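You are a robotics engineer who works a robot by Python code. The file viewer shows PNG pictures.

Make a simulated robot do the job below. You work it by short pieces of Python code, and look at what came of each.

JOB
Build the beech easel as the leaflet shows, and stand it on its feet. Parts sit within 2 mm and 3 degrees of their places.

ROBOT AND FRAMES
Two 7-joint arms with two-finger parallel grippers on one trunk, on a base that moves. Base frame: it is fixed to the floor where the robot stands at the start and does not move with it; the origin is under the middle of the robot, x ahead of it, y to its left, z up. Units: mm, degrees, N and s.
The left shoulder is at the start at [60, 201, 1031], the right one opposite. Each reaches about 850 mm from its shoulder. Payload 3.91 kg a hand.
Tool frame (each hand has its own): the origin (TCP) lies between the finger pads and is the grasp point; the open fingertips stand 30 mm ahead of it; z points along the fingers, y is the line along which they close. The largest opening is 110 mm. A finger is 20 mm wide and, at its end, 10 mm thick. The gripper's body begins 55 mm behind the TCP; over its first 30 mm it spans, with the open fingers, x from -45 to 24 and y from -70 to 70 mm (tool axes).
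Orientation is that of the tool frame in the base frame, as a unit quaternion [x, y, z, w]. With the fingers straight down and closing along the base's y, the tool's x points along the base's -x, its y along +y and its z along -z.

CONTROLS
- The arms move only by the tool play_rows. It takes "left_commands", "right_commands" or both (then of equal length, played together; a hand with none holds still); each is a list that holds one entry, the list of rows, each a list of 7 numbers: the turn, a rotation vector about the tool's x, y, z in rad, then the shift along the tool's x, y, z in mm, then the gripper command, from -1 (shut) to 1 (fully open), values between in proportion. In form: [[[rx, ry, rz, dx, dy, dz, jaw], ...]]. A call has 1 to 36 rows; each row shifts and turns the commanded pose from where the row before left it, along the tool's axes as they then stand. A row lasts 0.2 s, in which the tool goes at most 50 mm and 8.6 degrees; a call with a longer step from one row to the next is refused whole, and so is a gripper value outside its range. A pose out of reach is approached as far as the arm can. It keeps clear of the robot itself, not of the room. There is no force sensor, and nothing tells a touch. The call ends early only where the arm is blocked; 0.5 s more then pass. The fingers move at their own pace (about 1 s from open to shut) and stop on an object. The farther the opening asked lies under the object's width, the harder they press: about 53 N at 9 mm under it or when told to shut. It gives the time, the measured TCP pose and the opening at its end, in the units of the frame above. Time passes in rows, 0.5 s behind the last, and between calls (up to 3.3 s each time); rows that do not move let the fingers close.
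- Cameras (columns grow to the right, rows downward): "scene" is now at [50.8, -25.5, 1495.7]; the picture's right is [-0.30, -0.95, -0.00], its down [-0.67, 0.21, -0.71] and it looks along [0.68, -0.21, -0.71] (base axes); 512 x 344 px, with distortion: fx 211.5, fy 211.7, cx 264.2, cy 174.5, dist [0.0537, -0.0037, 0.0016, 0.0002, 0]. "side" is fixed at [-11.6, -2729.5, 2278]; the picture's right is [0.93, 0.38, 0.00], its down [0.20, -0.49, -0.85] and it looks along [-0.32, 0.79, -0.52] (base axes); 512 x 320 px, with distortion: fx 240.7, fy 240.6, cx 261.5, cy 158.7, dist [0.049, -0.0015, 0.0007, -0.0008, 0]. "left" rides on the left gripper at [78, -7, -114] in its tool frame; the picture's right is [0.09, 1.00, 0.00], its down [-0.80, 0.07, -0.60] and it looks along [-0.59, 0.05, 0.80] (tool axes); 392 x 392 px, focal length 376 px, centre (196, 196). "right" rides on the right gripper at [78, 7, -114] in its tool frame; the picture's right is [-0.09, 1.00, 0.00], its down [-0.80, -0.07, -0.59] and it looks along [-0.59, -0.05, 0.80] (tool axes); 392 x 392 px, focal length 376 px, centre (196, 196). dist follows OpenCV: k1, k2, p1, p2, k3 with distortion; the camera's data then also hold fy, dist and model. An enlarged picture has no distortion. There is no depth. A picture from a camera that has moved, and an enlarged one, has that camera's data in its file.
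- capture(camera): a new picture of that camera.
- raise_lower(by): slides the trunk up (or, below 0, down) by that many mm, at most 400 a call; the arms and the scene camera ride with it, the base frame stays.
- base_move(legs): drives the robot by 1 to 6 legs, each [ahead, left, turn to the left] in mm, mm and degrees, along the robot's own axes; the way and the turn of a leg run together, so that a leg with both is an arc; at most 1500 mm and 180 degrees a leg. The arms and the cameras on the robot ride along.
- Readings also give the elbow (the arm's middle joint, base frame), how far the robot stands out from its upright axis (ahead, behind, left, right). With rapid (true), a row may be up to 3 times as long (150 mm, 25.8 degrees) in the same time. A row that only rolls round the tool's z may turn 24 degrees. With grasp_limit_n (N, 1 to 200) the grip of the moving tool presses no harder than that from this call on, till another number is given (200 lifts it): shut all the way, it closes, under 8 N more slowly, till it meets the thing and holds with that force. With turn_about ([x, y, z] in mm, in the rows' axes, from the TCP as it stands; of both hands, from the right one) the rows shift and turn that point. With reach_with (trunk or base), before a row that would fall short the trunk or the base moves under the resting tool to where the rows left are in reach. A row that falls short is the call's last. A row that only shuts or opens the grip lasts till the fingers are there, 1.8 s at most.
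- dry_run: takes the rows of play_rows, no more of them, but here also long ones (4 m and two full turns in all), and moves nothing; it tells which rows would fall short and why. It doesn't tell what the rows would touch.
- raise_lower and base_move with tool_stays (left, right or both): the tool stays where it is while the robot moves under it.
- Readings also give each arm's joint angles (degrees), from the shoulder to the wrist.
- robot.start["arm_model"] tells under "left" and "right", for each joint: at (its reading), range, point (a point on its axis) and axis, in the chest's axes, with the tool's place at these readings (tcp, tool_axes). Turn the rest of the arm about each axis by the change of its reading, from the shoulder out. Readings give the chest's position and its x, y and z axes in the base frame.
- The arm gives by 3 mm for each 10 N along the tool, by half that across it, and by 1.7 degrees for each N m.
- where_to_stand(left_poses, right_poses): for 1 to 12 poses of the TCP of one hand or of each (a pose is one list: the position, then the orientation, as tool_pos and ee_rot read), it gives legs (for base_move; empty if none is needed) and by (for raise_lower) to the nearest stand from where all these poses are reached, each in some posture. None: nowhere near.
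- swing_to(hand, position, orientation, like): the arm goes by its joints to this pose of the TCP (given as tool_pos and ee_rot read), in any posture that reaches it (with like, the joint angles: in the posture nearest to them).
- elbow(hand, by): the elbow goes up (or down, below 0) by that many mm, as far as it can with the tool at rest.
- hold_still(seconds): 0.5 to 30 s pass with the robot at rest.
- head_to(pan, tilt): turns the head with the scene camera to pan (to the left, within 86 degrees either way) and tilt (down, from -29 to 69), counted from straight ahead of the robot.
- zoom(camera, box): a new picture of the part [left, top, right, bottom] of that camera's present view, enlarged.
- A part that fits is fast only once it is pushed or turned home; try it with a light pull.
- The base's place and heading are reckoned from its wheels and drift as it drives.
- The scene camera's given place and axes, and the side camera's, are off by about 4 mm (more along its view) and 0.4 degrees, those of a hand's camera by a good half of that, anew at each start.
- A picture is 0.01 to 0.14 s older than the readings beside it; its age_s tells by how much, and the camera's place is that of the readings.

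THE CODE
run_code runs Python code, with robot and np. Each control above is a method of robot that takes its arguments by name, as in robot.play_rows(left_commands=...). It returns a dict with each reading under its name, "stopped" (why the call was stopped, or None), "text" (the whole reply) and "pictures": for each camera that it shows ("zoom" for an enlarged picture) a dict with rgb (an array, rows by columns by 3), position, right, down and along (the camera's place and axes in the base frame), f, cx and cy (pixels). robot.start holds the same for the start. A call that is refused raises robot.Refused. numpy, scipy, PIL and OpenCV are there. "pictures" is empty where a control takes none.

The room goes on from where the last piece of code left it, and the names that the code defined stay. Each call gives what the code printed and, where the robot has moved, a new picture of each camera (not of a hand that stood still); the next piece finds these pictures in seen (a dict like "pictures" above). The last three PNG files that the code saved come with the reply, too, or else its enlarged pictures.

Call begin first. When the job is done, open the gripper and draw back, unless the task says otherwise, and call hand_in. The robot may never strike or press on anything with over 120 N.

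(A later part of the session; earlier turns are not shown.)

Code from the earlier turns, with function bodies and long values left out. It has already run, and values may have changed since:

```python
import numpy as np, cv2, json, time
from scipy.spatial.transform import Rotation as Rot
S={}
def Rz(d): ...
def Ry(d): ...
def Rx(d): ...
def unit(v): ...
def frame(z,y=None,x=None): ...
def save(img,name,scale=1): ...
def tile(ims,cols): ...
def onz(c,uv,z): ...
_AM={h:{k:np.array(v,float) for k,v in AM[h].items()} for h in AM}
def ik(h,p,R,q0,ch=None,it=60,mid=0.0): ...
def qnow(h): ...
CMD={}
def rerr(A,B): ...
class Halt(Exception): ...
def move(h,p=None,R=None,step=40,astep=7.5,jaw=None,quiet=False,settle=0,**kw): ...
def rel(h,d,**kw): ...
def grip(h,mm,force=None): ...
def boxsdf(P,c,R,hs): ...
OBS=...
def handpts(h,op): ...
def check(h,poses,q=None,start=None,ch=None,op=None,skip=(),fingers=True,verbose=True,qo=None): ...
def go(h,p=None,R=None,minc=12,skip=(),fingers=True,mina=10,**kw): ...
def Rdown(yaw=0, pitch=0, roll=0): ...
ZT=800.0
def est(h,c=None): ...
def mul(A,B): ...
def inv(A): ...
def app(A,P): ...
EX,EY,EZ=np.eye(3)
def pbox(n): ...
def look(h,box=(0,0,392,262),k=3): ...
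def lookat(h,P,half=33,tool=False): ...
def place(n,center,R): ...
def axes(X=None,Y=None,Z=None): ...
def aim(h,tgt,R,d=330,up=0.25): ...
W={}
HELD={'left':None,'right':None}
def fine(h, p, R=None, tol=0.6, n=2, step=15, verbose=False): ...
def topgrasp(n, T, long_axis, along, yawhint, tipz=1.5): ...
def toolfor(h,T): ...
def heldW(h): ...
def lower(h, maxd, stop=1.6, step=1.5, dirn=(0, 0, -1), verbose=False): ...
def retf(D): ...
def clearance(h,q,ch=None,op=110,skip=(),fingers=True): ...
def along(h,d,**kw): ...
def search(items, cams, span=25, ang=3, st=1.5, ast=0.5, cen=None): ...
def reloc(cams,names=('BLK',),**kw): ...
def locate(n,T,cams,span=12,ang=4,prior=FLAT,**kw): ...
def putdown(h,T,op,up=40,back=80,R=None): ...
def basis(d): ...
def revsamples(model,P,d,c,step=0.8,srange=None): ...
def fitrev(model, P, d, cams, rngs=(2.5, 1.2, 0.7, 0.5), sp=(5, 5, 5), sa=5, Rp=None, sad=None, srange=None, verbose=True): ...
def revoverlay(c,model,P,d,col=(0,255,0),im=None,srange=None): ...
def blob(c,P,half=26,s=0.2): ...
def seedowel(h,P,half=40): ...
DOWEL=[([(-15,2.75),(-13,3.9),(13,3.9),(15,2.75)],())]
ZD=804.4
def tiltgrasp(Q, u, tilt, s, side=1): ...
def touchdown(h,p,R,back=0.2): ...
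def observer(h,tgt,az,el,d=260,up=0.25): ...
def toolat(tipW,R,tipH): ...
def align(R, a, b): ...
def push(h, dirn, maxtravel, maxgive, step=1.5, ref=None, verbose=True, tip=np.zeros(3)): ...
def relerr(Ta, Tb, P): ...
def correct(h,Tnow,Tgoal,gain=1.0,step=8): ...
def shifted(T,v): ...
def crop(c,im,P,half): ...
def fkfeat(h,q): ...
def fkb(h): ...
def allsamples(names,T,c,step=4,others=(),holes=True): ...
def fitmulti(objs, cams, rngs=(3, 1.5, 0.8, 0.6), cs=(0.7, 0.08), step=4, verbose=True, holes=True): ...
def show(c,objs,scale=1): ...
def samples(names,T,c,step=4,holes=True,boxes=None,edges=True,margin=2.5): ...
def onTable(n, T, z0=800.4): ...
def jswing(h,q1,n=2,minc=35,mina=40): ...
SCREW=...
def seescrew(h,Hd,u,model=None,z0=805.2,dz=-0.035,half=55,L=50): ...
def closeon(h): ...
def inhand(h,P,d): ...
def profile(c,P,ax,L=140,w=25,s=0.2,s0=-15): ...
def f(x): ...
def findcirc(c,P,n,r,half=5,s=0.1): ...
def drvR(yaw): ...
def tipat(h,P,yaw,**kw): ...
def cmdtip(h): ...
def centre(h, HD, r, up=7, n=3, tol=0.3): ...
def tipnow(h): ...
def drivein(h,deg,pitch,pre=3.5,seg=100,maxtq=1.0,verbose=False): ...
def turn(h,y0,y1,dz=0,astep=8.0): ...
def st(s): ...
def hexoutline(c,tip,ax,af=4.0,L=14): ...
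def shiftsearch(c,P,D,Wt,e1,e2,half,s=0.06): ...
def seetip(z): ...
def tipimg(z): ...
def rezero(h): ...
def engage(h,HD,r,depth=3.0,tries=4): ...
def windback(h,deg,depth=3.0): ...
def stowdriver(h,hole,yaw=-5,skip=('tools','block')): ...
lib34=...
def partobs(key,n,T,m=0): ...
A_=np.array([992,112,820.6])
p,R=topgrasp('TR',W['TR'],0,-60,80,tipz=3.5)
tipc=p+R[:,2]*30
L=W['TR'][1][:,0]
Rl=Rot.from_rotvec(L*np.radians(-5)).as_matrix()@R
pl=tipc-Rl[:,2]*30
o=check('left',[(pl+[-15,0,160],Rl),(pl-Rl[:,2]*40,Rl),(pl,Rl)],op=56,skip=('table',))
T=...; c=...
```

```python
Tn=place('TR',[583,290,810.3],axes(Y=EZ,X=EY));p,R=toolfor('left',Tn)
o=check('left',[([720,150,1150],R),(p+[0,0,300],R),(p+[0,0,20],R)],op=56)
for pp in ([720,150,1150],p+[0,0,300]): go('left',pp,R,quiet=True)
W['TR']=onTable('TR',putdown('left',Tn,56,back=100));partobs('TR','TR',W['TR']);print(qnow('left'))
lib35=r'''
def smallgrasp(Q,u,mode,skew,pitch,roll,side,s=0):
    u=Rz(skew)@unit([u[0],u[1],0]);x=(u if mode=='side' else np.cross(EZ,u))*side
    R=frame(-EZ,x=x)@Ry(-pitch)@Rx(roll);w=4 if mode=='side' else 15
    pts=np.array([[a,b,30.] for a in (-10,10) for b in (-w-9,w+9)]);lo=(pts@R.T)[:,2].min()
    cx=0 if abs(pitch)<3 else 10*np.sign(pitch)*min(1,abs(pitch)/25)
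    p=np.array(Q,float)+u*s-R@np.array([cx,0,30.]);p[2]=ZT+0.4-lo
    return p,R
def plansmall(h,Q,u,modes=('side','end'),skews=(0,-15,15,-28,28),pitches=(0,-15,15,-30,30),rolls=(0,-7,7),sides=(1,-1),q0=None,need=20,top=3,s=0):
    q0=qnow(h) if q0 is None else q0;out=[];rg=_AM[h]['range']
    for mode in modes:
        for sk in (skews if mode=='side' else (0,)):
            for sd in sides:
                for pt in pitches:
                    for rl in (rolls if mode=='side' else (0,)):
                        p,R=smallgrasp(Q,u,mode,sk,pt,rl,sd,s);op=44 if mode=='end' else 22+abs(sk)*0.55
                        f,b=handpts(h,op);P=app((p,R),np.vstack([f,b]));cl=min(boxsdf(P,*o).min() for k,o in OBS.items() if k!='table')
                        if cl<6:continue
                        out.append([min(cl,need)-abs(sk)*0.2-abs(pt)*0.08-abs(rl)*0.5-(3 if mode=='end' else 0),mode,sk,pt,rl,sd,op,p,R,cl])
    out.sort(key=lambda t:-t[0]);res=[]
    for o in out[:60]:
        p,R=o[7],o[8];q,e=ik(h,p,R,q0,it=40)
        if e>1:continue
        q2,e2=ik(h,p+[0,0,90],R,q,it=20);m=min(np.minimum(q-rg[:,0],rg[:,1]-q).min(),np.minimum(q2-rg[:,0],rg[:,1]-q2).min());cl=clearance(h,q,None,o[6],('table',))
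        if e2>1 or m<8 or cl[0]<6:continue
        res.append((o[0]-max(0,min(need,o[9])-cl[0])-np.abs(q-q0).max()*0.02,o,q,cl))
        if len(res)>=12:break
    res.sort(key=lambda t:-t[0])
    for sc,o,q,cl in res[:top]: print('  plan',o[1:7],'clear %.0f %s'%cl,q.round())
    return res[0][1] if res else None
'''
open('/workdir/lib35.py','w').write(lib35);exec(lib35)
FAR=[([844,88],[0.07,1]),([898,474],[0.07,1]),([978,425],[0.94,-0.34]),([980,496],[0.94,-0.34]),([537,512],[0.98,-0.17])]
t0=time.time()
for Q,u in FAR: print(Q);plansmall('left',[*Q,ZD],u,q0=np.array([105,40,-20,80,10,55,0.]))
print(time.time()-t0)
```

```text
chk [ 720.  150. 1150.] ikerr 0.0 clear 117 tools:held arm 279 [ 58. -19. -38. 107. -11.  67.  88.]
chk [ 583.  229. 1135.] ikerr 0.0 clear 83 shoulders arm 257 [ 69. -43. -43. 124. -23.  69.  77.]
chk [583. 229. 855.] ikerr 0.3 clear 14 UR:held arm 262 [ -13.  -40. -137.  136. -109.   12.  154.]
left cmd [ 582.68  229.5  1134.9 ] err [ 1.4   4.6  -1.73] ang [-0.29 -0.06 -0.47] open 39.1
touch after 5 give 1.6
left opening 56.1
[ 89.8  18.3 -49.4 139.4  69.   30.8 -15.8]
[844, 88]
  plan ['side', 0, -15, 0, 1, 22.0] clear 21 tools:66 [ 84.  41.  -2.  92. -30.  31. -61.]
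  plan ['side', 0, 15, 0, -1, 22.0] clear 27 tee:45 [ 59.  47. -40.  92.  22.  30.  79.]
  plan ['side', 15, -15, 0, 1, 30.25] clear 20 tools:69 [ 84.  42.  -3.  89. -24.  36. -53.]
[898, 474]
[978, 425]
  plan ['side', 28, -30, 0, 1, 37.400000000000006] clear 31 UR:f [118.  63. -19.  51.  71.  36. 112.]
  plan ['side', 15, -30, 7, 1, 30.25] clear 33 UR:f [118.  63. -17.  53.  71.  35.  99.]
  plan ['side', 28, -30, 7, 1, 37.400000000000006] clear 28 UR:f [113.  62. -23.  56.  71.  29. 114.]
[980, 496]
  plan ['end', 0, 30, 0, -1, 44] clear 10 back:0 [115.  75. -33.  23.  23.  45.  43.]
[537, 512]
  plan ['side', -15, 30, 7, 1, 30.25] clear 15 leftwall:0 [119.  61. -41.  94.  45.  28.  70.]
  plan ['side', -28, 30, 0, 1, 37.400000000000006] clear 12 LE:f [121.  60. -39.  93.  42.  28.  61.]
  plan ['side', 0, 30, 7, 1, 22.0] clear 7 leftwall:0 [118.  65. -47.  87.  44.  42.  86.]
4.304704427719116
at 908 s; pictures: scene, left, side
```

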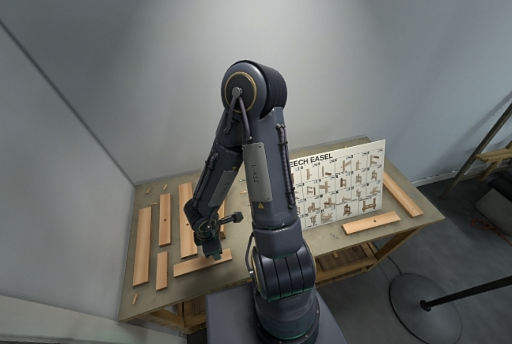

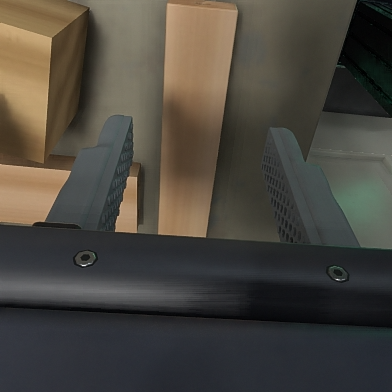

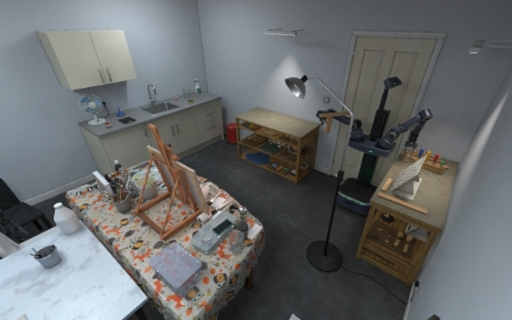

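```python
lib36=r'''
def heading(v): return np.degrees(np.arctan2(v[1],v[0]))
def wrap(a): return (a+180)%360-180
def viewsmall(h,Q,R,ups=(110,140,170,80)):
    # a pose with this turn from which the camera sees Q above the fingers
    for d in ups:
        p=aim(h,Q,R,d+150,0.3);o=check(h,[(p,R)],verbose=False)[0]
        if o[0]<1 and o[1][0]>12: return go(h,p,R,settle=2,quiet=True)
    raise Halt('no view %s'%(o,))
def grabsmall(h,p,R,op,up=40,minc=6):
    go(h,p+[0,0,up],R,jaw=op,quiet=True,minc=minc);touchdown(h,p,R)
    w=closeon(h);G=est(h);rel(h,[0,0,12],step=5,quiet=True);rel(h,[0,0,60],step=20,quiet=True);return w,G
def dropsmall(h,G,Q,dest,dyaw,op=22,minc=10):
    # G: tool pose at the pick, Q: the thing's place then
    R=Rz(dyaw)@G[1];p=np.array([dest[0],dest[1],Q[2]])+Rz(dyaw)@(G[0]-Q)
    go(h,p+[0,0,90],R,quiet=True,minc=minc);go(h,p+[0,0,14],R,step=20,quiet=True,minc=6,settle=1);rezero(h)
    move(h,CMD[h][0]+(p+[0,0,2.0]-est(h)[0]),step=6,quiet=True,settle=1);t,g=lower(h,6,stop=1.1,step=1)
    rel(h,[0,0,max(0,g-0.5)],quiet=True);grip(h,op);rel(h,[0,0,15],step=8,quiet=True);rel(h,[0,0,75],step=25,quiet=True)
'''
open('/workdir/lib36.py','w').write(lib36);exec(lib36)
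go('left',[600,150,1130],Rdown(80),quiet=True)
go('left',[760,70,1130],Rdown(60),quiet=True);print(qnow('left'))
viewsmall('left',[844,88,ZD],Rdown(86,-10));print(qnow('left'))
Q,d,z=seedowel('left',[844,88]);print(Q,d)
o=plansmall('left',Q,d*np.sign(d[1]),modes=('side',),skews=(0,),rolls=(0,),pitches=(0,-10,10,-18,18),sides=(-1,))
w,G=grabsmall('left',o[7],o[8],22);print(w,qnow('left'))
go('left',[720,50,960],G[1],quiet=True)
go('left',[600,10,960],Rz(-50)@G[1],quiet=True);print(qnow('left'))
dropsmall('left',G,Q,[560,-88],-heading(d*np.sign(d[1])));print(qnow('left'))
save(revoverlay(z,DOWEL,Q,d),'a.png')
```

```text
[ 74.7  -7.7 -14.  102.9  -2.4  64.6  63. ]
[ 89.1  27.2 -14.9  93.5  29.1  46.2  56.2]
fitrev d [-0.08 -0.09 -0.3   0.   -0.13] sd [0.03 0.06 0.28 0.1  0.22] n 120 med 0.07 inl 1.00
[844.74  86.28 804.1 ] [0.08 1.   0.  ]
  plan ['side', 0, 10, 0, -1, 22.0] clear 24 tee:45 [ 69.  43. -28.  93.  15.  28.  80.]
  plan ['side', 0, 18, 0, -1, 22.0] clear 25 leaf:78 [ 60.  46. -36.  92.   9.  29.  91.]
  plan ['side', 0, 0, 0, -1, 22.0] clear 9 tee:46 [ 80.  41. -18.  92.  25.  30.  65.]
touch: travel 4 give 2.40 z-plan -0.79
xy err [ 0.48  0.16 -0.83]
left opening 6.8
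left opening 6.8
6.8 [ 64.1  33.1 -32.9  95.2  12.   35.8  80.3]
Traceback (most recent call last):
  File "code101", line 28, in <module>
    go('left',[720,50,960],G[1],quiet=True)
    ~~^^^^^^^^^^^^^^^^^^^^^^^^^^^^^^^^^^^^^
Halt: go left to [720.  50. 960.] refused: ikerr 0.1 clear (-1.7252624093457523, 'leaf:69') arm 279 q [ 36.  14. -48. 121.  -5.  30. 101.]
at 926 s; pictures: scene, left, side, 1400_zoom.png
```

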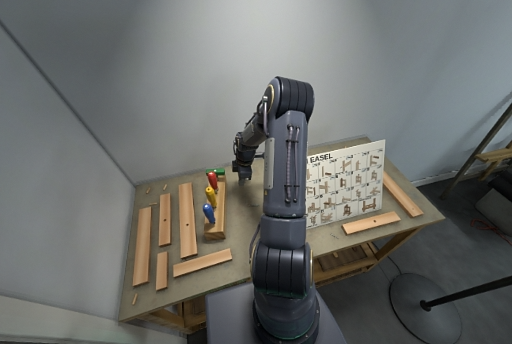

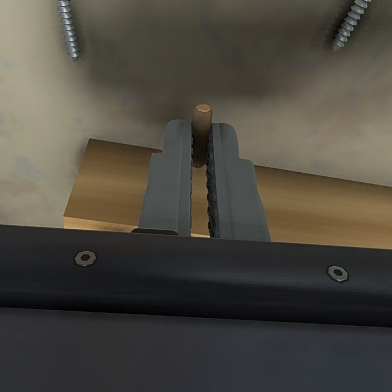

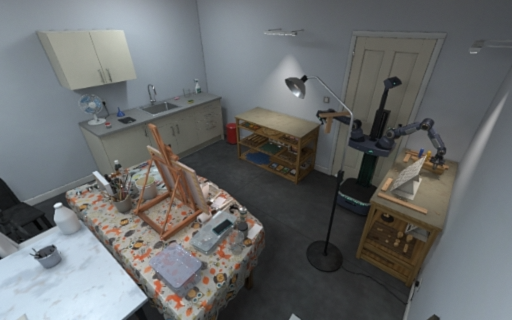

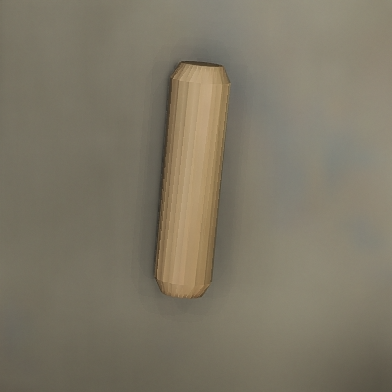

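```python
lib37=r'''
def slerp(R0,R1,t): return R0@Rot.from_rotvec(Rot.from_matrix(R0.T@R1).as_rotvec()*t).as_matrix()
def route(h,p,R,minc=15,mina=20,jaw=None,skip=(),step=40,dry=False,zs=(1000,1080,1160,1240),settle=0):
    p=np.array(p,float);p0,R0=CMD[h];op=max(S[h+'_opening'],jaw or 0);c=[[(p,R)]];Rm=slerp(R0,R,.5)
    rv=Rot.from_matrix(R0.T@R).as_rotvec();an=np.linalg.norm(rv)
    alts=[Rm]+([R0@Rot.from_rotvec(rv/an*(an-2*np.pi)/2).as_matrix()] if an>1.6 else [])
    for z in [None]+list(zs):
        for Ra in alts:
            a=p0.copy();b=p.copy()
            if z is not None:
                if z<min(p0[2],p[2])+10:continue
                a[2]=max(z,p0[2]);b[2]=max(z,p[2])
            for off in ([0,0,0],[-70,0,0],[-60,60,0],[-60,-60,0]):
                c.append([(a,R0),((a+b)/2+off,Ra),(b,R),(p,R)])
    q0=qnow(h);c0=clearance(h,q0,None,op,skip)[0];best=None
    for path in c:
        o=check(h,path,op=op,skip=skip,verbose=False);lim=min(minc,c0-2,clearance(h,o[-1][3],None,op,skip)[0]-2)
        w=min(x[1] for x in o);ok=max(x[0] for x in o)<1.5 and w[0]>=max(lim,3) and min(x[2] for x in o)>=mina
        if best is None or (max(x[0] for x in o)<1.5,w[0])>best[:2]:best=(max(x[0] for x in o)<1.5,w[0],w[1],min(x[2] for x in o))
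        if ok:
            if dry: return path,o[-1][3]
            for k,(pp,RR) in enumerate(path):
                if np.linalg.norm(pp-CMD[h][0])>0.5 or np.linalg.norm(rerr(RR,CMD[h][1]))>0.1 or jaw is not None: go(h,pp,RR,minc=2,mina=min(mina,10),skip=skip,quiet=True,step=step,settle=settle if k==len(path)-1 else 0,**({} if jaw is None else {'jaw':jaw}))
            return
    raise Halt('no route %s'%(best,))
def dropsmall(h,G,Q,dest,dyaw,op=22,minc=15):
    R=Rz(dyaw)@G[1];p=np.array([dest[0],dest[1],Q[2]])+Rz(dyaw)@(G[0]-Q)
    route(h,p+[0,0,70],R,minc=minc);go(h,p+[0,0,14],R,step=20,quiet=True,minc=6,settle=1);rezero(h)
    move(h,CMD[h][0]+(p+[0,0,2.0]-est(h)[0]),step=6,quiet=True,settle=1);t,g=lower(h,6,stop=1.1,step=1)
    rel(h,[0,0,max(0,g-0.5)],quiet=True);grip(h,op);rel(h,[0,0,15],step=8,quiet=True);rel(h,[0,0,75],step=25,quiet=True)
def viewsmall(h,Q,R,ups=(110,140,170,80),jaw=None):
    for d in ups:
        try: return route(h,aim(h,Q,R,d+150,0.3),R,settle=2,jaw=jaw)
        except Halt as e: last=e
    raise last
'''
open('/workdir/lib37.py','w').write(lib37);exec(lib37)
t0=time.time()
dropsmall('left',G,Q,[562,-90],-heading(d*np.sign(d[1])));print(qnow('left'),time.time()-t0)
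viewsmall('left',[913,66,ZD],Rdown(86,0));print(qnow('left'))
Hs,ds,z=seescrew('left',[914,40],[0.02,1]);print(Hs,ds)
save(revoverlay(z,SCREW,Hs,ds),'a.png')
```

```text
left opening 21.7
[ 55.3  18.4  20.6 143.2 -91.   30.3 139.9] 31.019811153411865
[ 80.5  33.5 -13.1  77.6   9.9  49.6  81.8]
fitrev d [-0.53  0.19 -0.03 -0.44 -0.06] sd [0.08 0.12 0.2  0.16 0.2 ] n 139 med 0.20 inl 0.73
[913.47  40.19 805.17] [ 0.03  1.   -0.04]
at 947 s; pictures: scene, left, side, a.png
```

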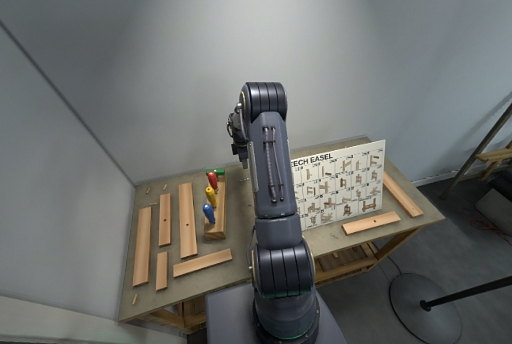

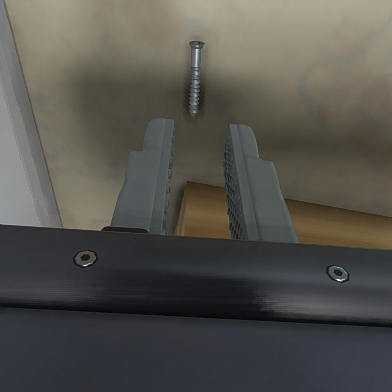

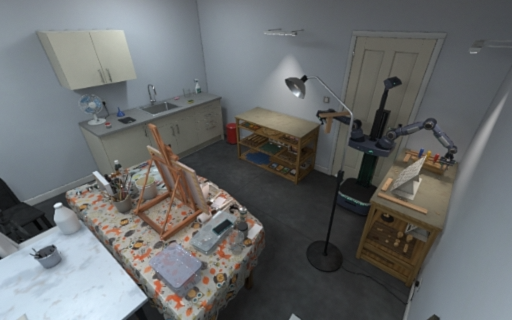

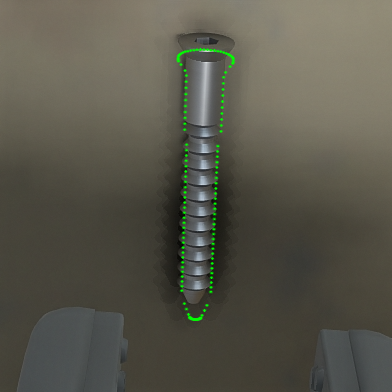

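```python
lib38=r'''
def seescrew(h,Hd,u,model=None,z0=805.2,dz=-0.035,half=58,L=50,span=8,ang=9):
    model=model or SCREW;Hd=np.array([Hd[0],Hd[1],z0]);u=unit([u[0],u[1],0]);u=unit(u+[0,0,dz])
    z=lookat(h,Hd+u*L/2,half);best=(-1,)
    for a in np.arange(-ang,ang+.1,1.5):
        d=Rz(a)@u;P=Hd+(u-d)*L/2;Q,D,F=revsamples(model,P,d,z,0.8);wt=np.where((Q[:,2]>0.29*L)&(Q[:,2]<0.91*L),0.25,1.)
        sh,sc=shiftsearch(z,P+Q@F.T,D@F.T,wt,EX,EY,span,0.25)
        if sc>best[0]:best=(sc,P+sh,d)
    P,d=fitrev(model,best[1],best[2],[z],rngs=(1,.7,.5),sp=(1,1,0.2),sad=(EZ,0.2));return P,d,z
'''
open('/workdir/lib38.py','w').write(lib38);exec(lib38)
ims=[];SCR=[]
for (Hd,u),dest in zip([([913.5,37.5],[0.03,1]),([752,33],[0.2,1]),([682,-10],[0.15,1])],[(560,-125),(560,-155),(560,-183)]):
    viewsmall('left',np.r_[Hd,ZD]+25*unit([*u,0]),Rdown(86,0) if Hd[0]>800 else Rdown(0,0))
    Hs,ds,z=seescrew('left',Hd,u);print(Hs,ds);ims.append(revoverlay(z,SCREW,Hs,ds));save(tile(ims,3),'a.png')
    Q=Hs+ds*25;o=plansmall('left',Q,ds,modes=('side',),skews=(0,),rolls=(0,),pitches=(0,-10,10,-20,20),top=1)
    w,G=grabsmall('left',o[7],o[8],22)
    if w<4: raise Halt('empty')
    dropsmall('left',G,Q,dest,-heading(ds));print(qnow('left'));SCR.append(dest)
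```

```text
fitrev d [-0.63  0.26 -0.15 -0.37 -0.27] sd [0.06 0.12 0.19 0.13 0.18] n 165 med 0.26 inl 0.59
[913.37  37.76 805.05] [ 0.04  1.   -0.04]
  plan ['side', 0, 0, 0, -1, 22.0] clear 26 tee:52 [ 83.  47. -12.  74.  13.  40.  81.]
touch: travel 4 give 1.88 z-plan -1.27
xy err [-0.42  1.02 -1.11]
left opening 6.0
left opening 5.0
left opening 22.0
[ 44.9  19.1   7.5 134.3 -54.8  22.7 103.6]
fitrev d [-0.34 -0.02 -0.14  0.13 -0.57] sd [0.1  0.07 0.19 0.19 0.15] n 163 med 0.26 inl 0.57
[756.75  33.94 805.06] [ 0.28  0.96 -0.04]
  plan ['side', 0, 0, 0, -1, 22.0] clear 27 leaf:71 [ 88.  35.   0. 110.  -3.  15.  79.]
Traceback (most recent call last):
  File "code103", line 18, in <module>
    w,G=grabsmall('left',o[7],o[8],22)
        ~~~~~~~~~^^^^^^^^^^^^^^^^^^^^^
Halt: go left to [763.8   57.91 870.4 ] refused: ikerr 0.3 clear (1.674572573852658, 'leaf:68') arm 279 q [ 89.  28.   1. 112.  -3.  20.  80.]
at 976 s; pictures: scene, left, side, a.png
```

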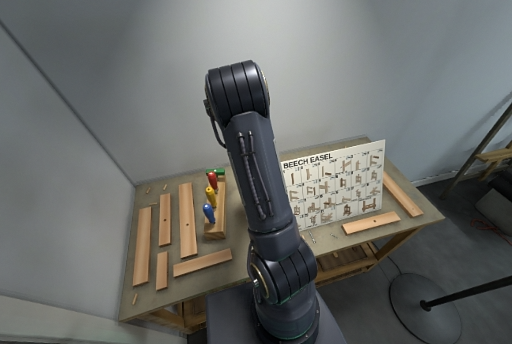

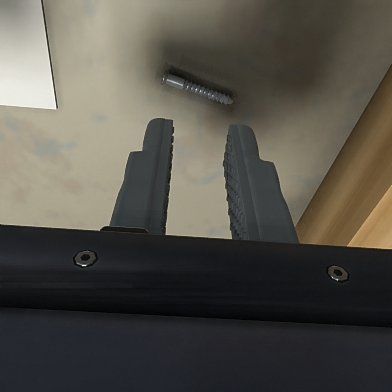

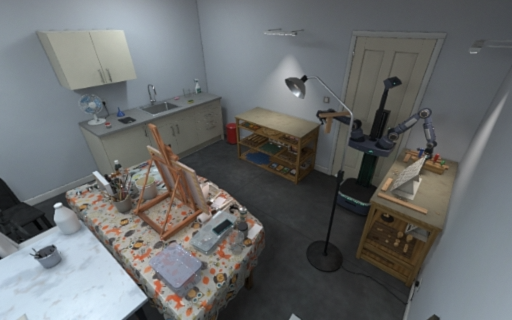

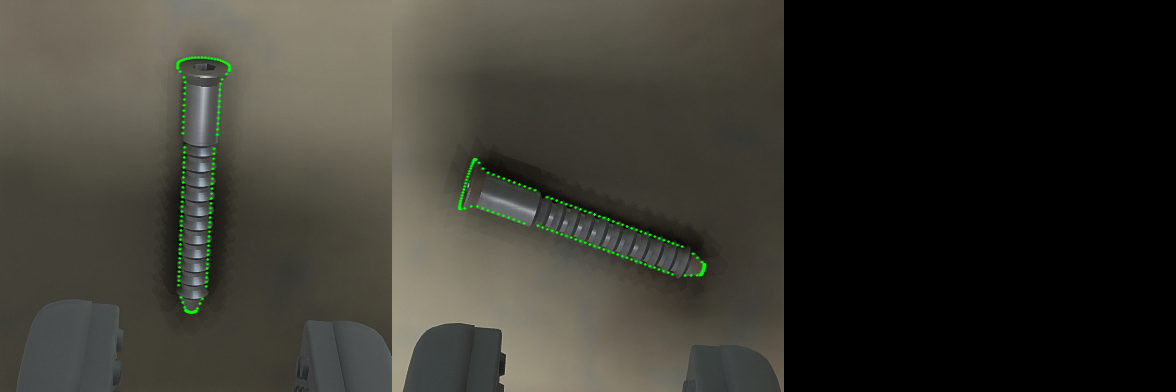

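```python
import glob, re
fs=sorted(glob.glob('/workdir/lib*.py'),key=lambda s:int(re.findall(r'\d+',s)[-1]))
import ast
defs={};order=[]
for f in fs:
    src=open(f).read(); tr=ast.parse(src)
    for nd in tr.body:
        seg=ast.get_source_segment(src,nd)
        if isinstance(nd,ast.FunctionDef):
            k=nd.name
            if k in defs: k=k+'@'+f[-8:] if ('_'+k) in seg else k
            defs[k]=seg
        else: defs['stmt%d'%len(defs)]=seg
txt='\n'.join(defs.values()); print(len(txt))
L=txt.split('\n');i=0;cur='';k=0
for l in L:
    if len(cur)+len(l)>13500: open('/workdir/all%d.txt'%k,'w').write(cur);k+=1;cur=''
    cur+=l+'\n'
open('/workdir/all%d.txt'%k,'w').write(cur);print(k)
```

```text
57761
4
at 976 s; pictures: none, as the robot has not moved
```

View /workdir/all0.txt

```text
     1	import numpy as np, cv2, json, time
     2	from PIL import Image, ImageDraw
     3	from scipy.spatial.transform import Rotation as Rot
     4	np.set_printoptions(precision=2, suppress=True, linewidth=160)
     5	S={}
     6	def upd(r):
     7	    for k,v in r.items():
     8	        if k not in ('pictures','text'): S[k]=v
     9	    if 'left_tool_pos' in r:
    10	        _log('left');_log('right')
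    11	    return r
    12	def pose(h):
    13	    return toT(S[h+'_tool_pos']), TF['R']@Rot.from_quat(S[h+'_ee_rot']).as_matrix()
    14	JAW={'left':1.0,'right':1.0}
    15	def jaw_of(mm): return float(np.clip(mm/55.0-1,-1,1))
    16	def Rz(d): return Rot.from_euler('z',d,degrees=True).as_matrix()
    17	def Ry(d): return Rot.from_euler('y',d,degrees=True).as_matrix()
    18	def Rx(d): return Rot.from_euler('x',d,degrees=True).as_matrix()
    19	RD=np.diag([-1.,1,-1])
    20	def unit(v):
    21	    v=np.array(v,float); return v/np.linalg.norm(v)
    22	def frame(z,y=None,x=None):
    23	    z=unit(z)
    24	    if y is not None:
    25	        y=np.array(y,float); y=unit(y-z*(y@z)); x=np.cross(y,z)
    26	    else:
    27	        x=np.array(x,float); x=unit(x-z*(x@z)); y=np.cross(z,x)
    28	    return np.column_stack([x,y,z])
    29	def mkrows(p0,R0,p1,R1,jaw,step=40,astep=7.5,n=None):
    30	    p1=np.array(p1,float)
    31	    rv=Rot.from_matrix(R0.T@R1).as_rotvec()
    32	    if n is None:
    33	        n=int(max(1,np.ceil(np.linalg.norm(p1-p0)/step),np.ceil(np.degrees(np.linalg.norm(rv))/astep)))
    34	    rows=[];R=R0.copy();dR=Rot.from_rotvec(rv/n).as_matrix()
    35	    for i in range(n):
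    36	        d=R.T@((p1-p0)/n)
    37	        rows.append([*map(float,rv/n),*map(float,d),float(jaw)])
    38	        R=R@dR
    39	    return rows
    40	def play(h,rows,**kw):
    41	    r=None
    42	    for i in range(0,len(rows),36):
    43	        r=upd(robot.play_rows(**{h+'_commands':[rows[i:i+36]]},**kw))
    44	        S['last']=r['text']
    45	        if r['stopped']:
    46	            CMD[h]=pose(h)
    47	            raise Halt('%s stopped: %s at %s'%(h,r['stopped'],pose(h)[0]))
    48	        CMD[h]=applyrows(*CMD[h],rows[i:i+36])
    49	    return r
    50	def status(h=None):
    51	    for hh in ([h] if h else ['left','right']):
    52	        p,R=pose(hh)
    53	        print(hh,p,'x',R[:,0].round(3),'z',R[:,2].round(3),'open',S[hh+'_opening'],'J',S[hh+'_joint angles'])
    54	def move(h,p=None,R=None,step=40,astep=7.5,jaw=None,quiet=False,settle=0,**kw):
    55	    p0,R0=CMD[h]
    56	    if p is None:p=p0
    57	    if R is None:R=R0
    58	    if jaw is not None: JAW[h]=jaw_of(jaw)
    59	    r=play(h,mkrows(p0,R0,p,R,JAW[h],step,astep)+[[0,0,0,0,0,0,JAW[h]]]*settle,**kw)
    60	    e,a=dev(h)
    61	    if not quiet or np.linalg.norm(e)>4.5 or np.linalg.norm(a)>1.5: print(h,'cmd',CMD[h][0],'err',e,'ang',a,'open',S[h+'_opening'])
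    62	    return r
    63	def save(img,name,scale=1):
    64	    im=Image.fromarray(np.asarray(img).astype(np.uint8))
    65	    if scale!=1: im=im.resize((int(im.width*scale),int(im.height*scale)),Image.LANCZOS)
    66	    im.save(name)
    67	def zoomp(cam,box):
    68	    r=robot.zoom(camera=cam,box=[float(b) for b in box]); return camT(r['pictures']['zoom'])
    69	def cap(cam):
    70	    r=robot.capture(camera=cam); return camT(r['pictures'][cam])
    71	def tile(ims,cols):
    72	    ims=[i['rgb'] if isinstance(i,dict) else i for i in ims]
    73	    H=max(i.shape[0] for i in ims);W=max(i.shape[1] for i in ims)
    74	    rows=(len(ims)+cols-1)//cols
    75	    o=np.zeros((H*rows,W*cols,3),np.uint8)
    76	    for k,i in enumerate(ims):
    77	        o[(k//cols)*H:(k//cols)*H+i.shape[0],(k%cols)*W:(k%cols)*W+i.shape[1]]=i
    78	    return o
    79	def camR(c):
    80	    M=np.column_stack([c['right'],c['down'],c['along']])
    81	    u,s,vt=np.linalg.svd(M); return u@vt
    82	def camK(c): return np.array([[c['f'],0,c['cx']],[0,c.get('fy',c['f']),c['cy']],[0,0,1.]])
    83	def ray(c,uv):
    84	    uv=np.array(uv,float)
    85	    if c.get('dist') is not None:
    86	        xy=cv2.undistortPoints(uv.reshape(1,1,2),camK(c),np.array(c['dist'],float)).ravel()
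    87	    else: xy=(uv-[c['cx'],c['cy']])/c['f']
    88	    return np.array(c['position'],float), unit(camR(c)@np.array([xy[0],xy[1],1]))
    89	def proj(c,P):
    90	    P=np.array(P,float); one=P.ndim==1; P=P.reshape(-1,3)
    91	    Q=(P-c['position'])@camR(c)
    92	    if c.get('dist') is not None:
    93	        uv=cv2.projectPoints(Q,np.zeros(3),np.zeros(3),camK(c),np.array(c['dist'],float))[0].reshape(-1,2)
    94	    else: uv=Q[:,:2]/Q[:,2:]*c['f']+[c['cx'],c['cy']]
    95	    return uv[0] if one else uv
    96	def onplane(c,uv,p0,n):
    97	    o,d=ray(c,uv); n=np.array(n,float); return o+d*((np.array(p0)-o)@n)/(d@n)
    98	def onz(c,uv,z): return onplane(c,uv,[0,0,z],[0,0,1])
    99	def tri(obs):
   100	    A=np.zeros((3,3));b=np.zeros(3);rs=[]
   101	    for c,uv in obs:
   102	        o,d=ray(c,uv);M=np.eye(3)-np.outer(d,d);A+=M;b+=M@o;rs.append((o,M))
   103	    P=np.linalg.solve(A,b)
   104	    return P,np.array([np.linalg.norm(M@(P-o)) for o,M in rs])
   105	TF={'R':Rz(16.75),'t':np.zeros(3)}
   106	def toT(p): return TF['R']@np.array(p,float)+TF['t']
   107	def toB(p): return TF['R'].T@(np.array(p,float)-TF['t'])
   108	def poseB(p,R): return [*map(float,toB(p)),*map(float,Rot.from_matrix(TF['R'].T@R).as_quat())]
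   109	def camT(c):
   110	    if c.get('T'): return c
   111	    c=dict(c); c['position']=toT(c['position'])
   112	    for k in ('right','down','along'): c[k]=TF['R']@np.array(c[k],float)
   113	    c['T']=True; return c
   114	def rectify(cams,o,ex,ey,W,H,s):
   115	    # picture of plane: pixel (u,v) <-> o+ex*u*s+ey*v*s
   116	    u,v=np.meshgrid(np.arange(W),np.arange(H))
   117	    P=np.array(o,float)+u[...,None]*s*np.array(ex,float)+v[...,None]*s*np.array(ey,float)
   118	    out=np.zeros((H,W,3),np.uint8)
   119	    for c in cams:
   120	        uv=proj(c,P.reshape(-1,3)).reshape(H,W,2).astype(np.float32)
   121	        h,w=c['rgb'].shape[:2]
   122	        ok=(uv[...,0]>=0)&(uv[...,0]<=w-1)&(uv[...,1]>=0)&(uv[...,1]<=h-1)&(((P-c['position'])@np.array(c['along']))>0)
   123	        im=cv2.remap(np.ascontiguousarray(c['rgb']),uv[...,0]-0.5,uv[...,1]-0.5,cv2.INTER_CUBIC,borderMode=cv2.BORDER_REPLICATE)
   124	        out[ok]=im[ok]
   125	    return out
   126	def topmap(cams,x0,x1,y0,y1,z,s=1.0,grid=50):
   127	    W=int((y1-y0)/s);H=int((x1-x0)/s)
   128	    o=rectify(cams,[x1,y1,z],[0,-1,0],[-1,0,0],W,H,s)
   129	    im=Image.fromarray(o);d=ImageDraw.Draw(im,'RGBA')
   130	    if grid:
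   131	        for x in np.arange(np.ceil(x0/grid)*grid,x1,grid):
   132	            d.line([(0,(x1-x)/s),(W,(x1-x)/s)],fill=(0,255,255,70)); d.text((2,(x1-x)/s),'%d'%x,fill=(255,255,0,255))
   133	        for y in np.arange(np.ceil(y0/grid)*grid,y1,grid):
   134	            d.line([((y1-y)/s,0),((y1-y)/s,H)],fill=(0,255,255,70)); d.text(((y1-y)/s+2,2),'%d'%y,fill=(255,255,0,255))
   135	    return np.array(im)
   136	def baseT():
   137	    x,y,h=S['robot x, y, heading']; p=toT([x,y,0]); return np.array([p[0],p[1],h+np.degrees(np.arctan2(TF['R'][1,0],TF['R'][0,0]))])
   138	def drive(x,y,h=0,**kw):
   139	    b0=baseT();b=b0
   140	    if abs(h-b[2])>0.5:
   141	        r=upd(robot.base_move(legs=[[0,0,float(h-b[2])]],**kw)); b=baseT()
   142	        if r['stopped']: print('STOPPED',r['stopped'])
   143	    d=Rz(-b[2])@np.array([x-b[0],y-b[1],0])
   144	    if np.linalg.norm(d)>3: r=upd(robot.base_move(legs=[[float(d[0]),float(d[1]),0]],**kw))
   145	    print('base',baseT(),r['stopped'],S['stands out'])
   146	    resync(); return r
   147	def trunk(z,**kw):
   148	    r=upd(robot.raise_lower(by=float(z-S['chest position'][2]),**kw)); print('chest',S['chest position'],r['stopped']); resync(); return r
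   149	def head(pan,tilt): return upd(robot.head_to(pan=float(pan),tilt=float(tilt)))
   150	from scipy.optimize import least_squares
   151	AM=json.load(open('/workdir/am.json'))
   152	_AM={h:{k:np.array(v,float) for k,v in AM[h].items()} for h in AM}
   153	def _rot(a,t):
   154	    K=np.array([[0,-a[2],a[1]],[a[2],0,-a[0]],[-a[1],a[0],0]]); return np.eye(3)+np.sin(t)*K+(1-np.cos(t))*K@K
   155	def chest():
   156	    return toT(S['chest position']), TF['R']@np.array(S['chest axes'],float).T
   157	def fk(h,q,ch=None):
   158	    m=_AM[h]; cp,cR=ch if ch is not None else chest()
   159	    R=cR.copy();t=cp.copy();pts=[];axs=[]
   160	    for i in range(7):
   161	        a=m['axis'][i]/np.linalg.norm(m['axis'][i]);p=m['point'][i]
   162	        pts.append(R@p+t);axs.append(R@a)
   163	        Ri=_rot(a,np.radians(q[i]-m['at'][i]))
   164	        t=t+R@(p-Ri@p);R=R@Ri
   165	    return R@m['tcp']+t,R@m['tool_axes'].T,np.array(pts),np.array(axs)
   166	def ik(h,p,R,q0,ch=None,it=60,mid=0.0):
   167	    q=np.array(q0,float);rg=_AM[h]['range'];lo=rg[:,0]+3;hi=rg[:,1]-3
   168	    for k in range(it):
   169	        pp,RR,pts,axs=fk(h,q,ch)
   170	        e=np.r_[p-pp,Rot.from_matrix(R@RR.T).as_rotvec()*200]
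   171	        if np.linalg.norm(e)<0.3 and (mid==0 or k>25):break
   172	        J=np.vstack([np.cross(axs,pp-pts).T,axs.T*200])
   173	        free=np.ones(7)
   174	        for _ in range(2):
   175	            Jf=J*free
   176	            Ji=Jf.T@np.linalg.inv(Jf@Jf.T+100*np.eye(6))
   177	            dq=Ji@e
   178	            if mid and k<25:
   179	                g=-((q-(lo+hi)/2)/((hi-lo)/2))**3*mid
   180	                dq+=(np.eye(7)-Ji@Jf)@(g*free)
   181	            dq=np.degrees(dq); 
   182	            bad=((q+dq>hi)&(q>=hi-1e-6))|((q+dq<lo)&(q<=lo+1e-6))
   183	            if not bad.any():break
   184	            free[bad]=0
   185	        m=np.abs(dq).max()
   186	        if m>15:dq*=15/m
   187	        q=np.clip(q+dq,lo,hi)
   188	    return q,np.linalg.norm(e)
   189	def qnow(h): return np.array(S[h+'_joint angles'],float)
   190	CMD={}
   191	LOG=[]
   192	def logit(h,c=None):
   193	    LOG.append(dict(h=h,q=qnow(h),ch=chest(),pose=pose(h),cmd=CMD.get(h),cam=None if c is None else (c['position'],camR(c)),t=S['time_s']))
   194	def rerr(A,B): return np.degrees(Rot.from_matrix(A@B.T).as_rotvec())
   195	def swing(h,p,R,like=None):
   196	    pb=poseB(p,R); kw={} if like is None else {'like':[float(x) for x in like]}
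   197	    r=upd(robot.swing_to(hand=h,position=pb[:3],orientation=pb[3:],**kw))
   198	    if r['stopped']: print('STOPPED',r['stopped'])
   199	    CMD[h]=est(h); print('swing',h,'err',CMD[h][0]-p,rerr(CMD[h][1],R),'J',qnow(h),'elbow',toT(S[h+'_elbow']))
   200	    return r
   201	def applyrows(p,R,rows):
   202	    p=p.copy();R=R.copy()
   203	    for r in rows:
   204	        p=p+R@np.array(r[3:6]);R=R@Rot.from_rotvec(r[:3]).as_matrix()
   205	    u,s,vt=np.linalg.svd(R)
   206	    return p,u@vt
   207	class Halt(Exception): pass
   208	def dev(h):
   209	    p,R=est(h); return p-CMD[h][0], rerr(R,CMD[h][1])
   210	def rel(h,d,**kw): return move(h,CMD[h][0]+np.array(d,float),**kw)
   211	def grip(h,mm,force=None):
   212	    JAW[h]=jaw_of(mm); kw={} if force is None else {'grasp_limit_n':force}
   213	    play(h,[[0,0,0,0,0,0,JAW[h]]],**kw); print(h,'opening',S[h+'_opening']); return S[h+'_opening']
   214	ZT=795.0
   215	def boxsdf(P,c,R,hs):
   216	    q=np.abs((P-c)@R)-hs
   217	    return np.linalg.norm(np.maximum(q,0),axis=1)+np.minimum(q.max(1),0)
   218	_Ld=unit([149,0,271])
   219	OBS={'table':(np.array([760,-64,ZT-400]),np.eye(3),np.array([270,616,400.])),
   220	 'back':(np.array([1135,0,1000.]),np.eye(3),np.array([100,3000,2000.])),
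   221	 'leftwall':(np.array([0,655,1000.]),np.eye(3),np.array([3000,100,2000.])),
   222	 'handle':(np.array([290,530,1020.]),np.eye(3),np.array([90,45,40.])),
   223	 'lamp':(np.array([240,-860,1000.]),np.eye(3),np.array([30,30,1000.])),
   224	 'leaf':(np.array([669,-252,931.]),frame(_Ld,y=[0,1,0]),np.array([3,213,156.])),
   225	 'leafleg':(np.array([720,-252,870.]),np.eye(3),np.array([52,150,75.])),
   226	 'block':(np.array([785,212,835.]),Rz(-9),np.array([145,38,45.])),
   227	 'tools':(np.array([785,212,920.]),Rz(-9),np.array([125,17,125.]))}
   228	def _grid(xs,ys,zs): return np.array([[x,y,z] for x in xs for y in ys for z in zs],float)
   229	def handpts(h,op):
   230	    s=-7 if h=='left' else 7
   231	    o=op/2
   232	    fing=np.vstack([_grid([-10,10],[-o-10,-o,o,o+10],[30,15,0]),_grid([-11,11],[-o-14,-o,o,o+14],[-5,-25,-45,-65])])
   233	    body=np.vstack([_grid([-24,0,24],[-55,-28,0,28,55],[-55,-80,-105]),_grid([-45],[-25,0,25],[-58,-80,-100]),_grid([50,70,100],[s-15,s+15],[-110,-125,-145])])
   234	    return fing,body
   235	def armspheres(h,q,ch=None,op=110):
   236	    p,R,pts,ax=fk(h,q,ch)
   237	    f,b=handpts(h,op)
   238	    P=[b@R.T+p];r=[np.zeros(len(b))]
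   239	    for a,bb,n,ra,rb in [(p-R[:,2]*125,pts[5],4,36,45),(pts[5],pts[3],9,45,56),(pts[3],pts[1],7,58,62)]:
   240	        t=np.linspace(0,1,n);P.append(a+(bb-a)*t[:,None]);r.append(ra+(rb-ra)*t)
   241	    return f@R.T+p,np.vstack(P),np.concatenate(r)
   242	def clearance(h,q,ch=None,op=110,skip=(),fingers=True):
   243	    f,P,r=armspheres(h,q,ch,op);best=(1e9,'')
   244	    p,R=fk(h,q,ch)[:2];H=app((p,R),heldpts(h)) if 'held' not in skip else np.zeros((0,3))
   245	    for k,o in OBS.items():
   246	        if k in skip: continue
   247	        d=(boxsdf(P,*o)-r);i=d.argmin()
   248	        if d[i]<best[0]:best=(float(d[i]),k+':%d'%i)
   249	        if fingers:
   250	            d=boxsdf(f,*o).min()
   251	            if d<best[0]:best=(float(d),k+':f')
   252	            if len(H):
   253	                d=boxsdf(H,*o).min()
   254	                if d<best[0]:best=(float(d),k+':held')
   255	    for k,o in selfobs(ch).items():
   256	        if k in skip: continue
   257	        d=boxsdf(np.vstack([H,f,P[:48]]),*o).min()
   258	        if d<best[0]:best=(float(d),k)
   259	    if len(H):
   260	        d=(np.linalg.norm(H[:,None]-P[None,-16:],axis=2)-r[None,-16:]).min()
   261	        if d<best[0]:best=(float(d),'ownarm')
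   262	    return best
   263	def armarm(ql,qr,ch=None,opl=110,opr=110):
   264	    A=[]
   265	    for h,q,op in (('left',ql,opl),('right',qr,opr)):
   266	        f,P,r=armspheres(h,q,ch,op);f=np.vstack([f,app(fk(h,q,ch)[:2],heldpts(h))])
   267	        A.append((np.vstack([f,P]),np.r_[np.zeros(len(f)),r]))
   268	    (P1,r1),(P2,r2)=A
   269	    return float((np.linalg.norm(P1[:,None]-P2[None],axis=2)-r1[:,None]-r2[None]).min())
   270	def other(h): return 'left' if h=='right' else 'right'
   271	def check(h,poses,q=None,start=None,ch=None,op=None,skip=(),fingers=True,verbose=True,qo=None):
   272	    q=qnow(h) if q is None else np.array(q,float); p0,R0=CMD[h] if start is None else start
   273	    op=S[h+'_opening'] if op is None else op; qo=qnow(other(h)) if qo is None else qo
   274	    out=[]
   275	    for p1,R1 in poses:
   276	        p1=np.array(p1,float);rv=Rot.from_matrix(R0.T@R1).as_rotvec()
   277	        n=int(max(1,np.ceil(np.linalg.norm(p1-p0)/30),np.ceil(np.degrees(np.linalg.norm(rv))/8)))
   278	        worst=(1e9,'');we=0;aa=1e9
   279	        for i in range(1,n+1):
   280	            q,e=ik(h,p0+(p1-p0)*i/n,R0@Rot.from_rotvec(rv*i/n).as_matrix(),q,ch,it=15)
   281	            we=max(we,e);worst=min(worst,clearance(h,q,ch,op,skip,fingers))
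   282	            oo=S[other(h)+'_opening']
   283	
```

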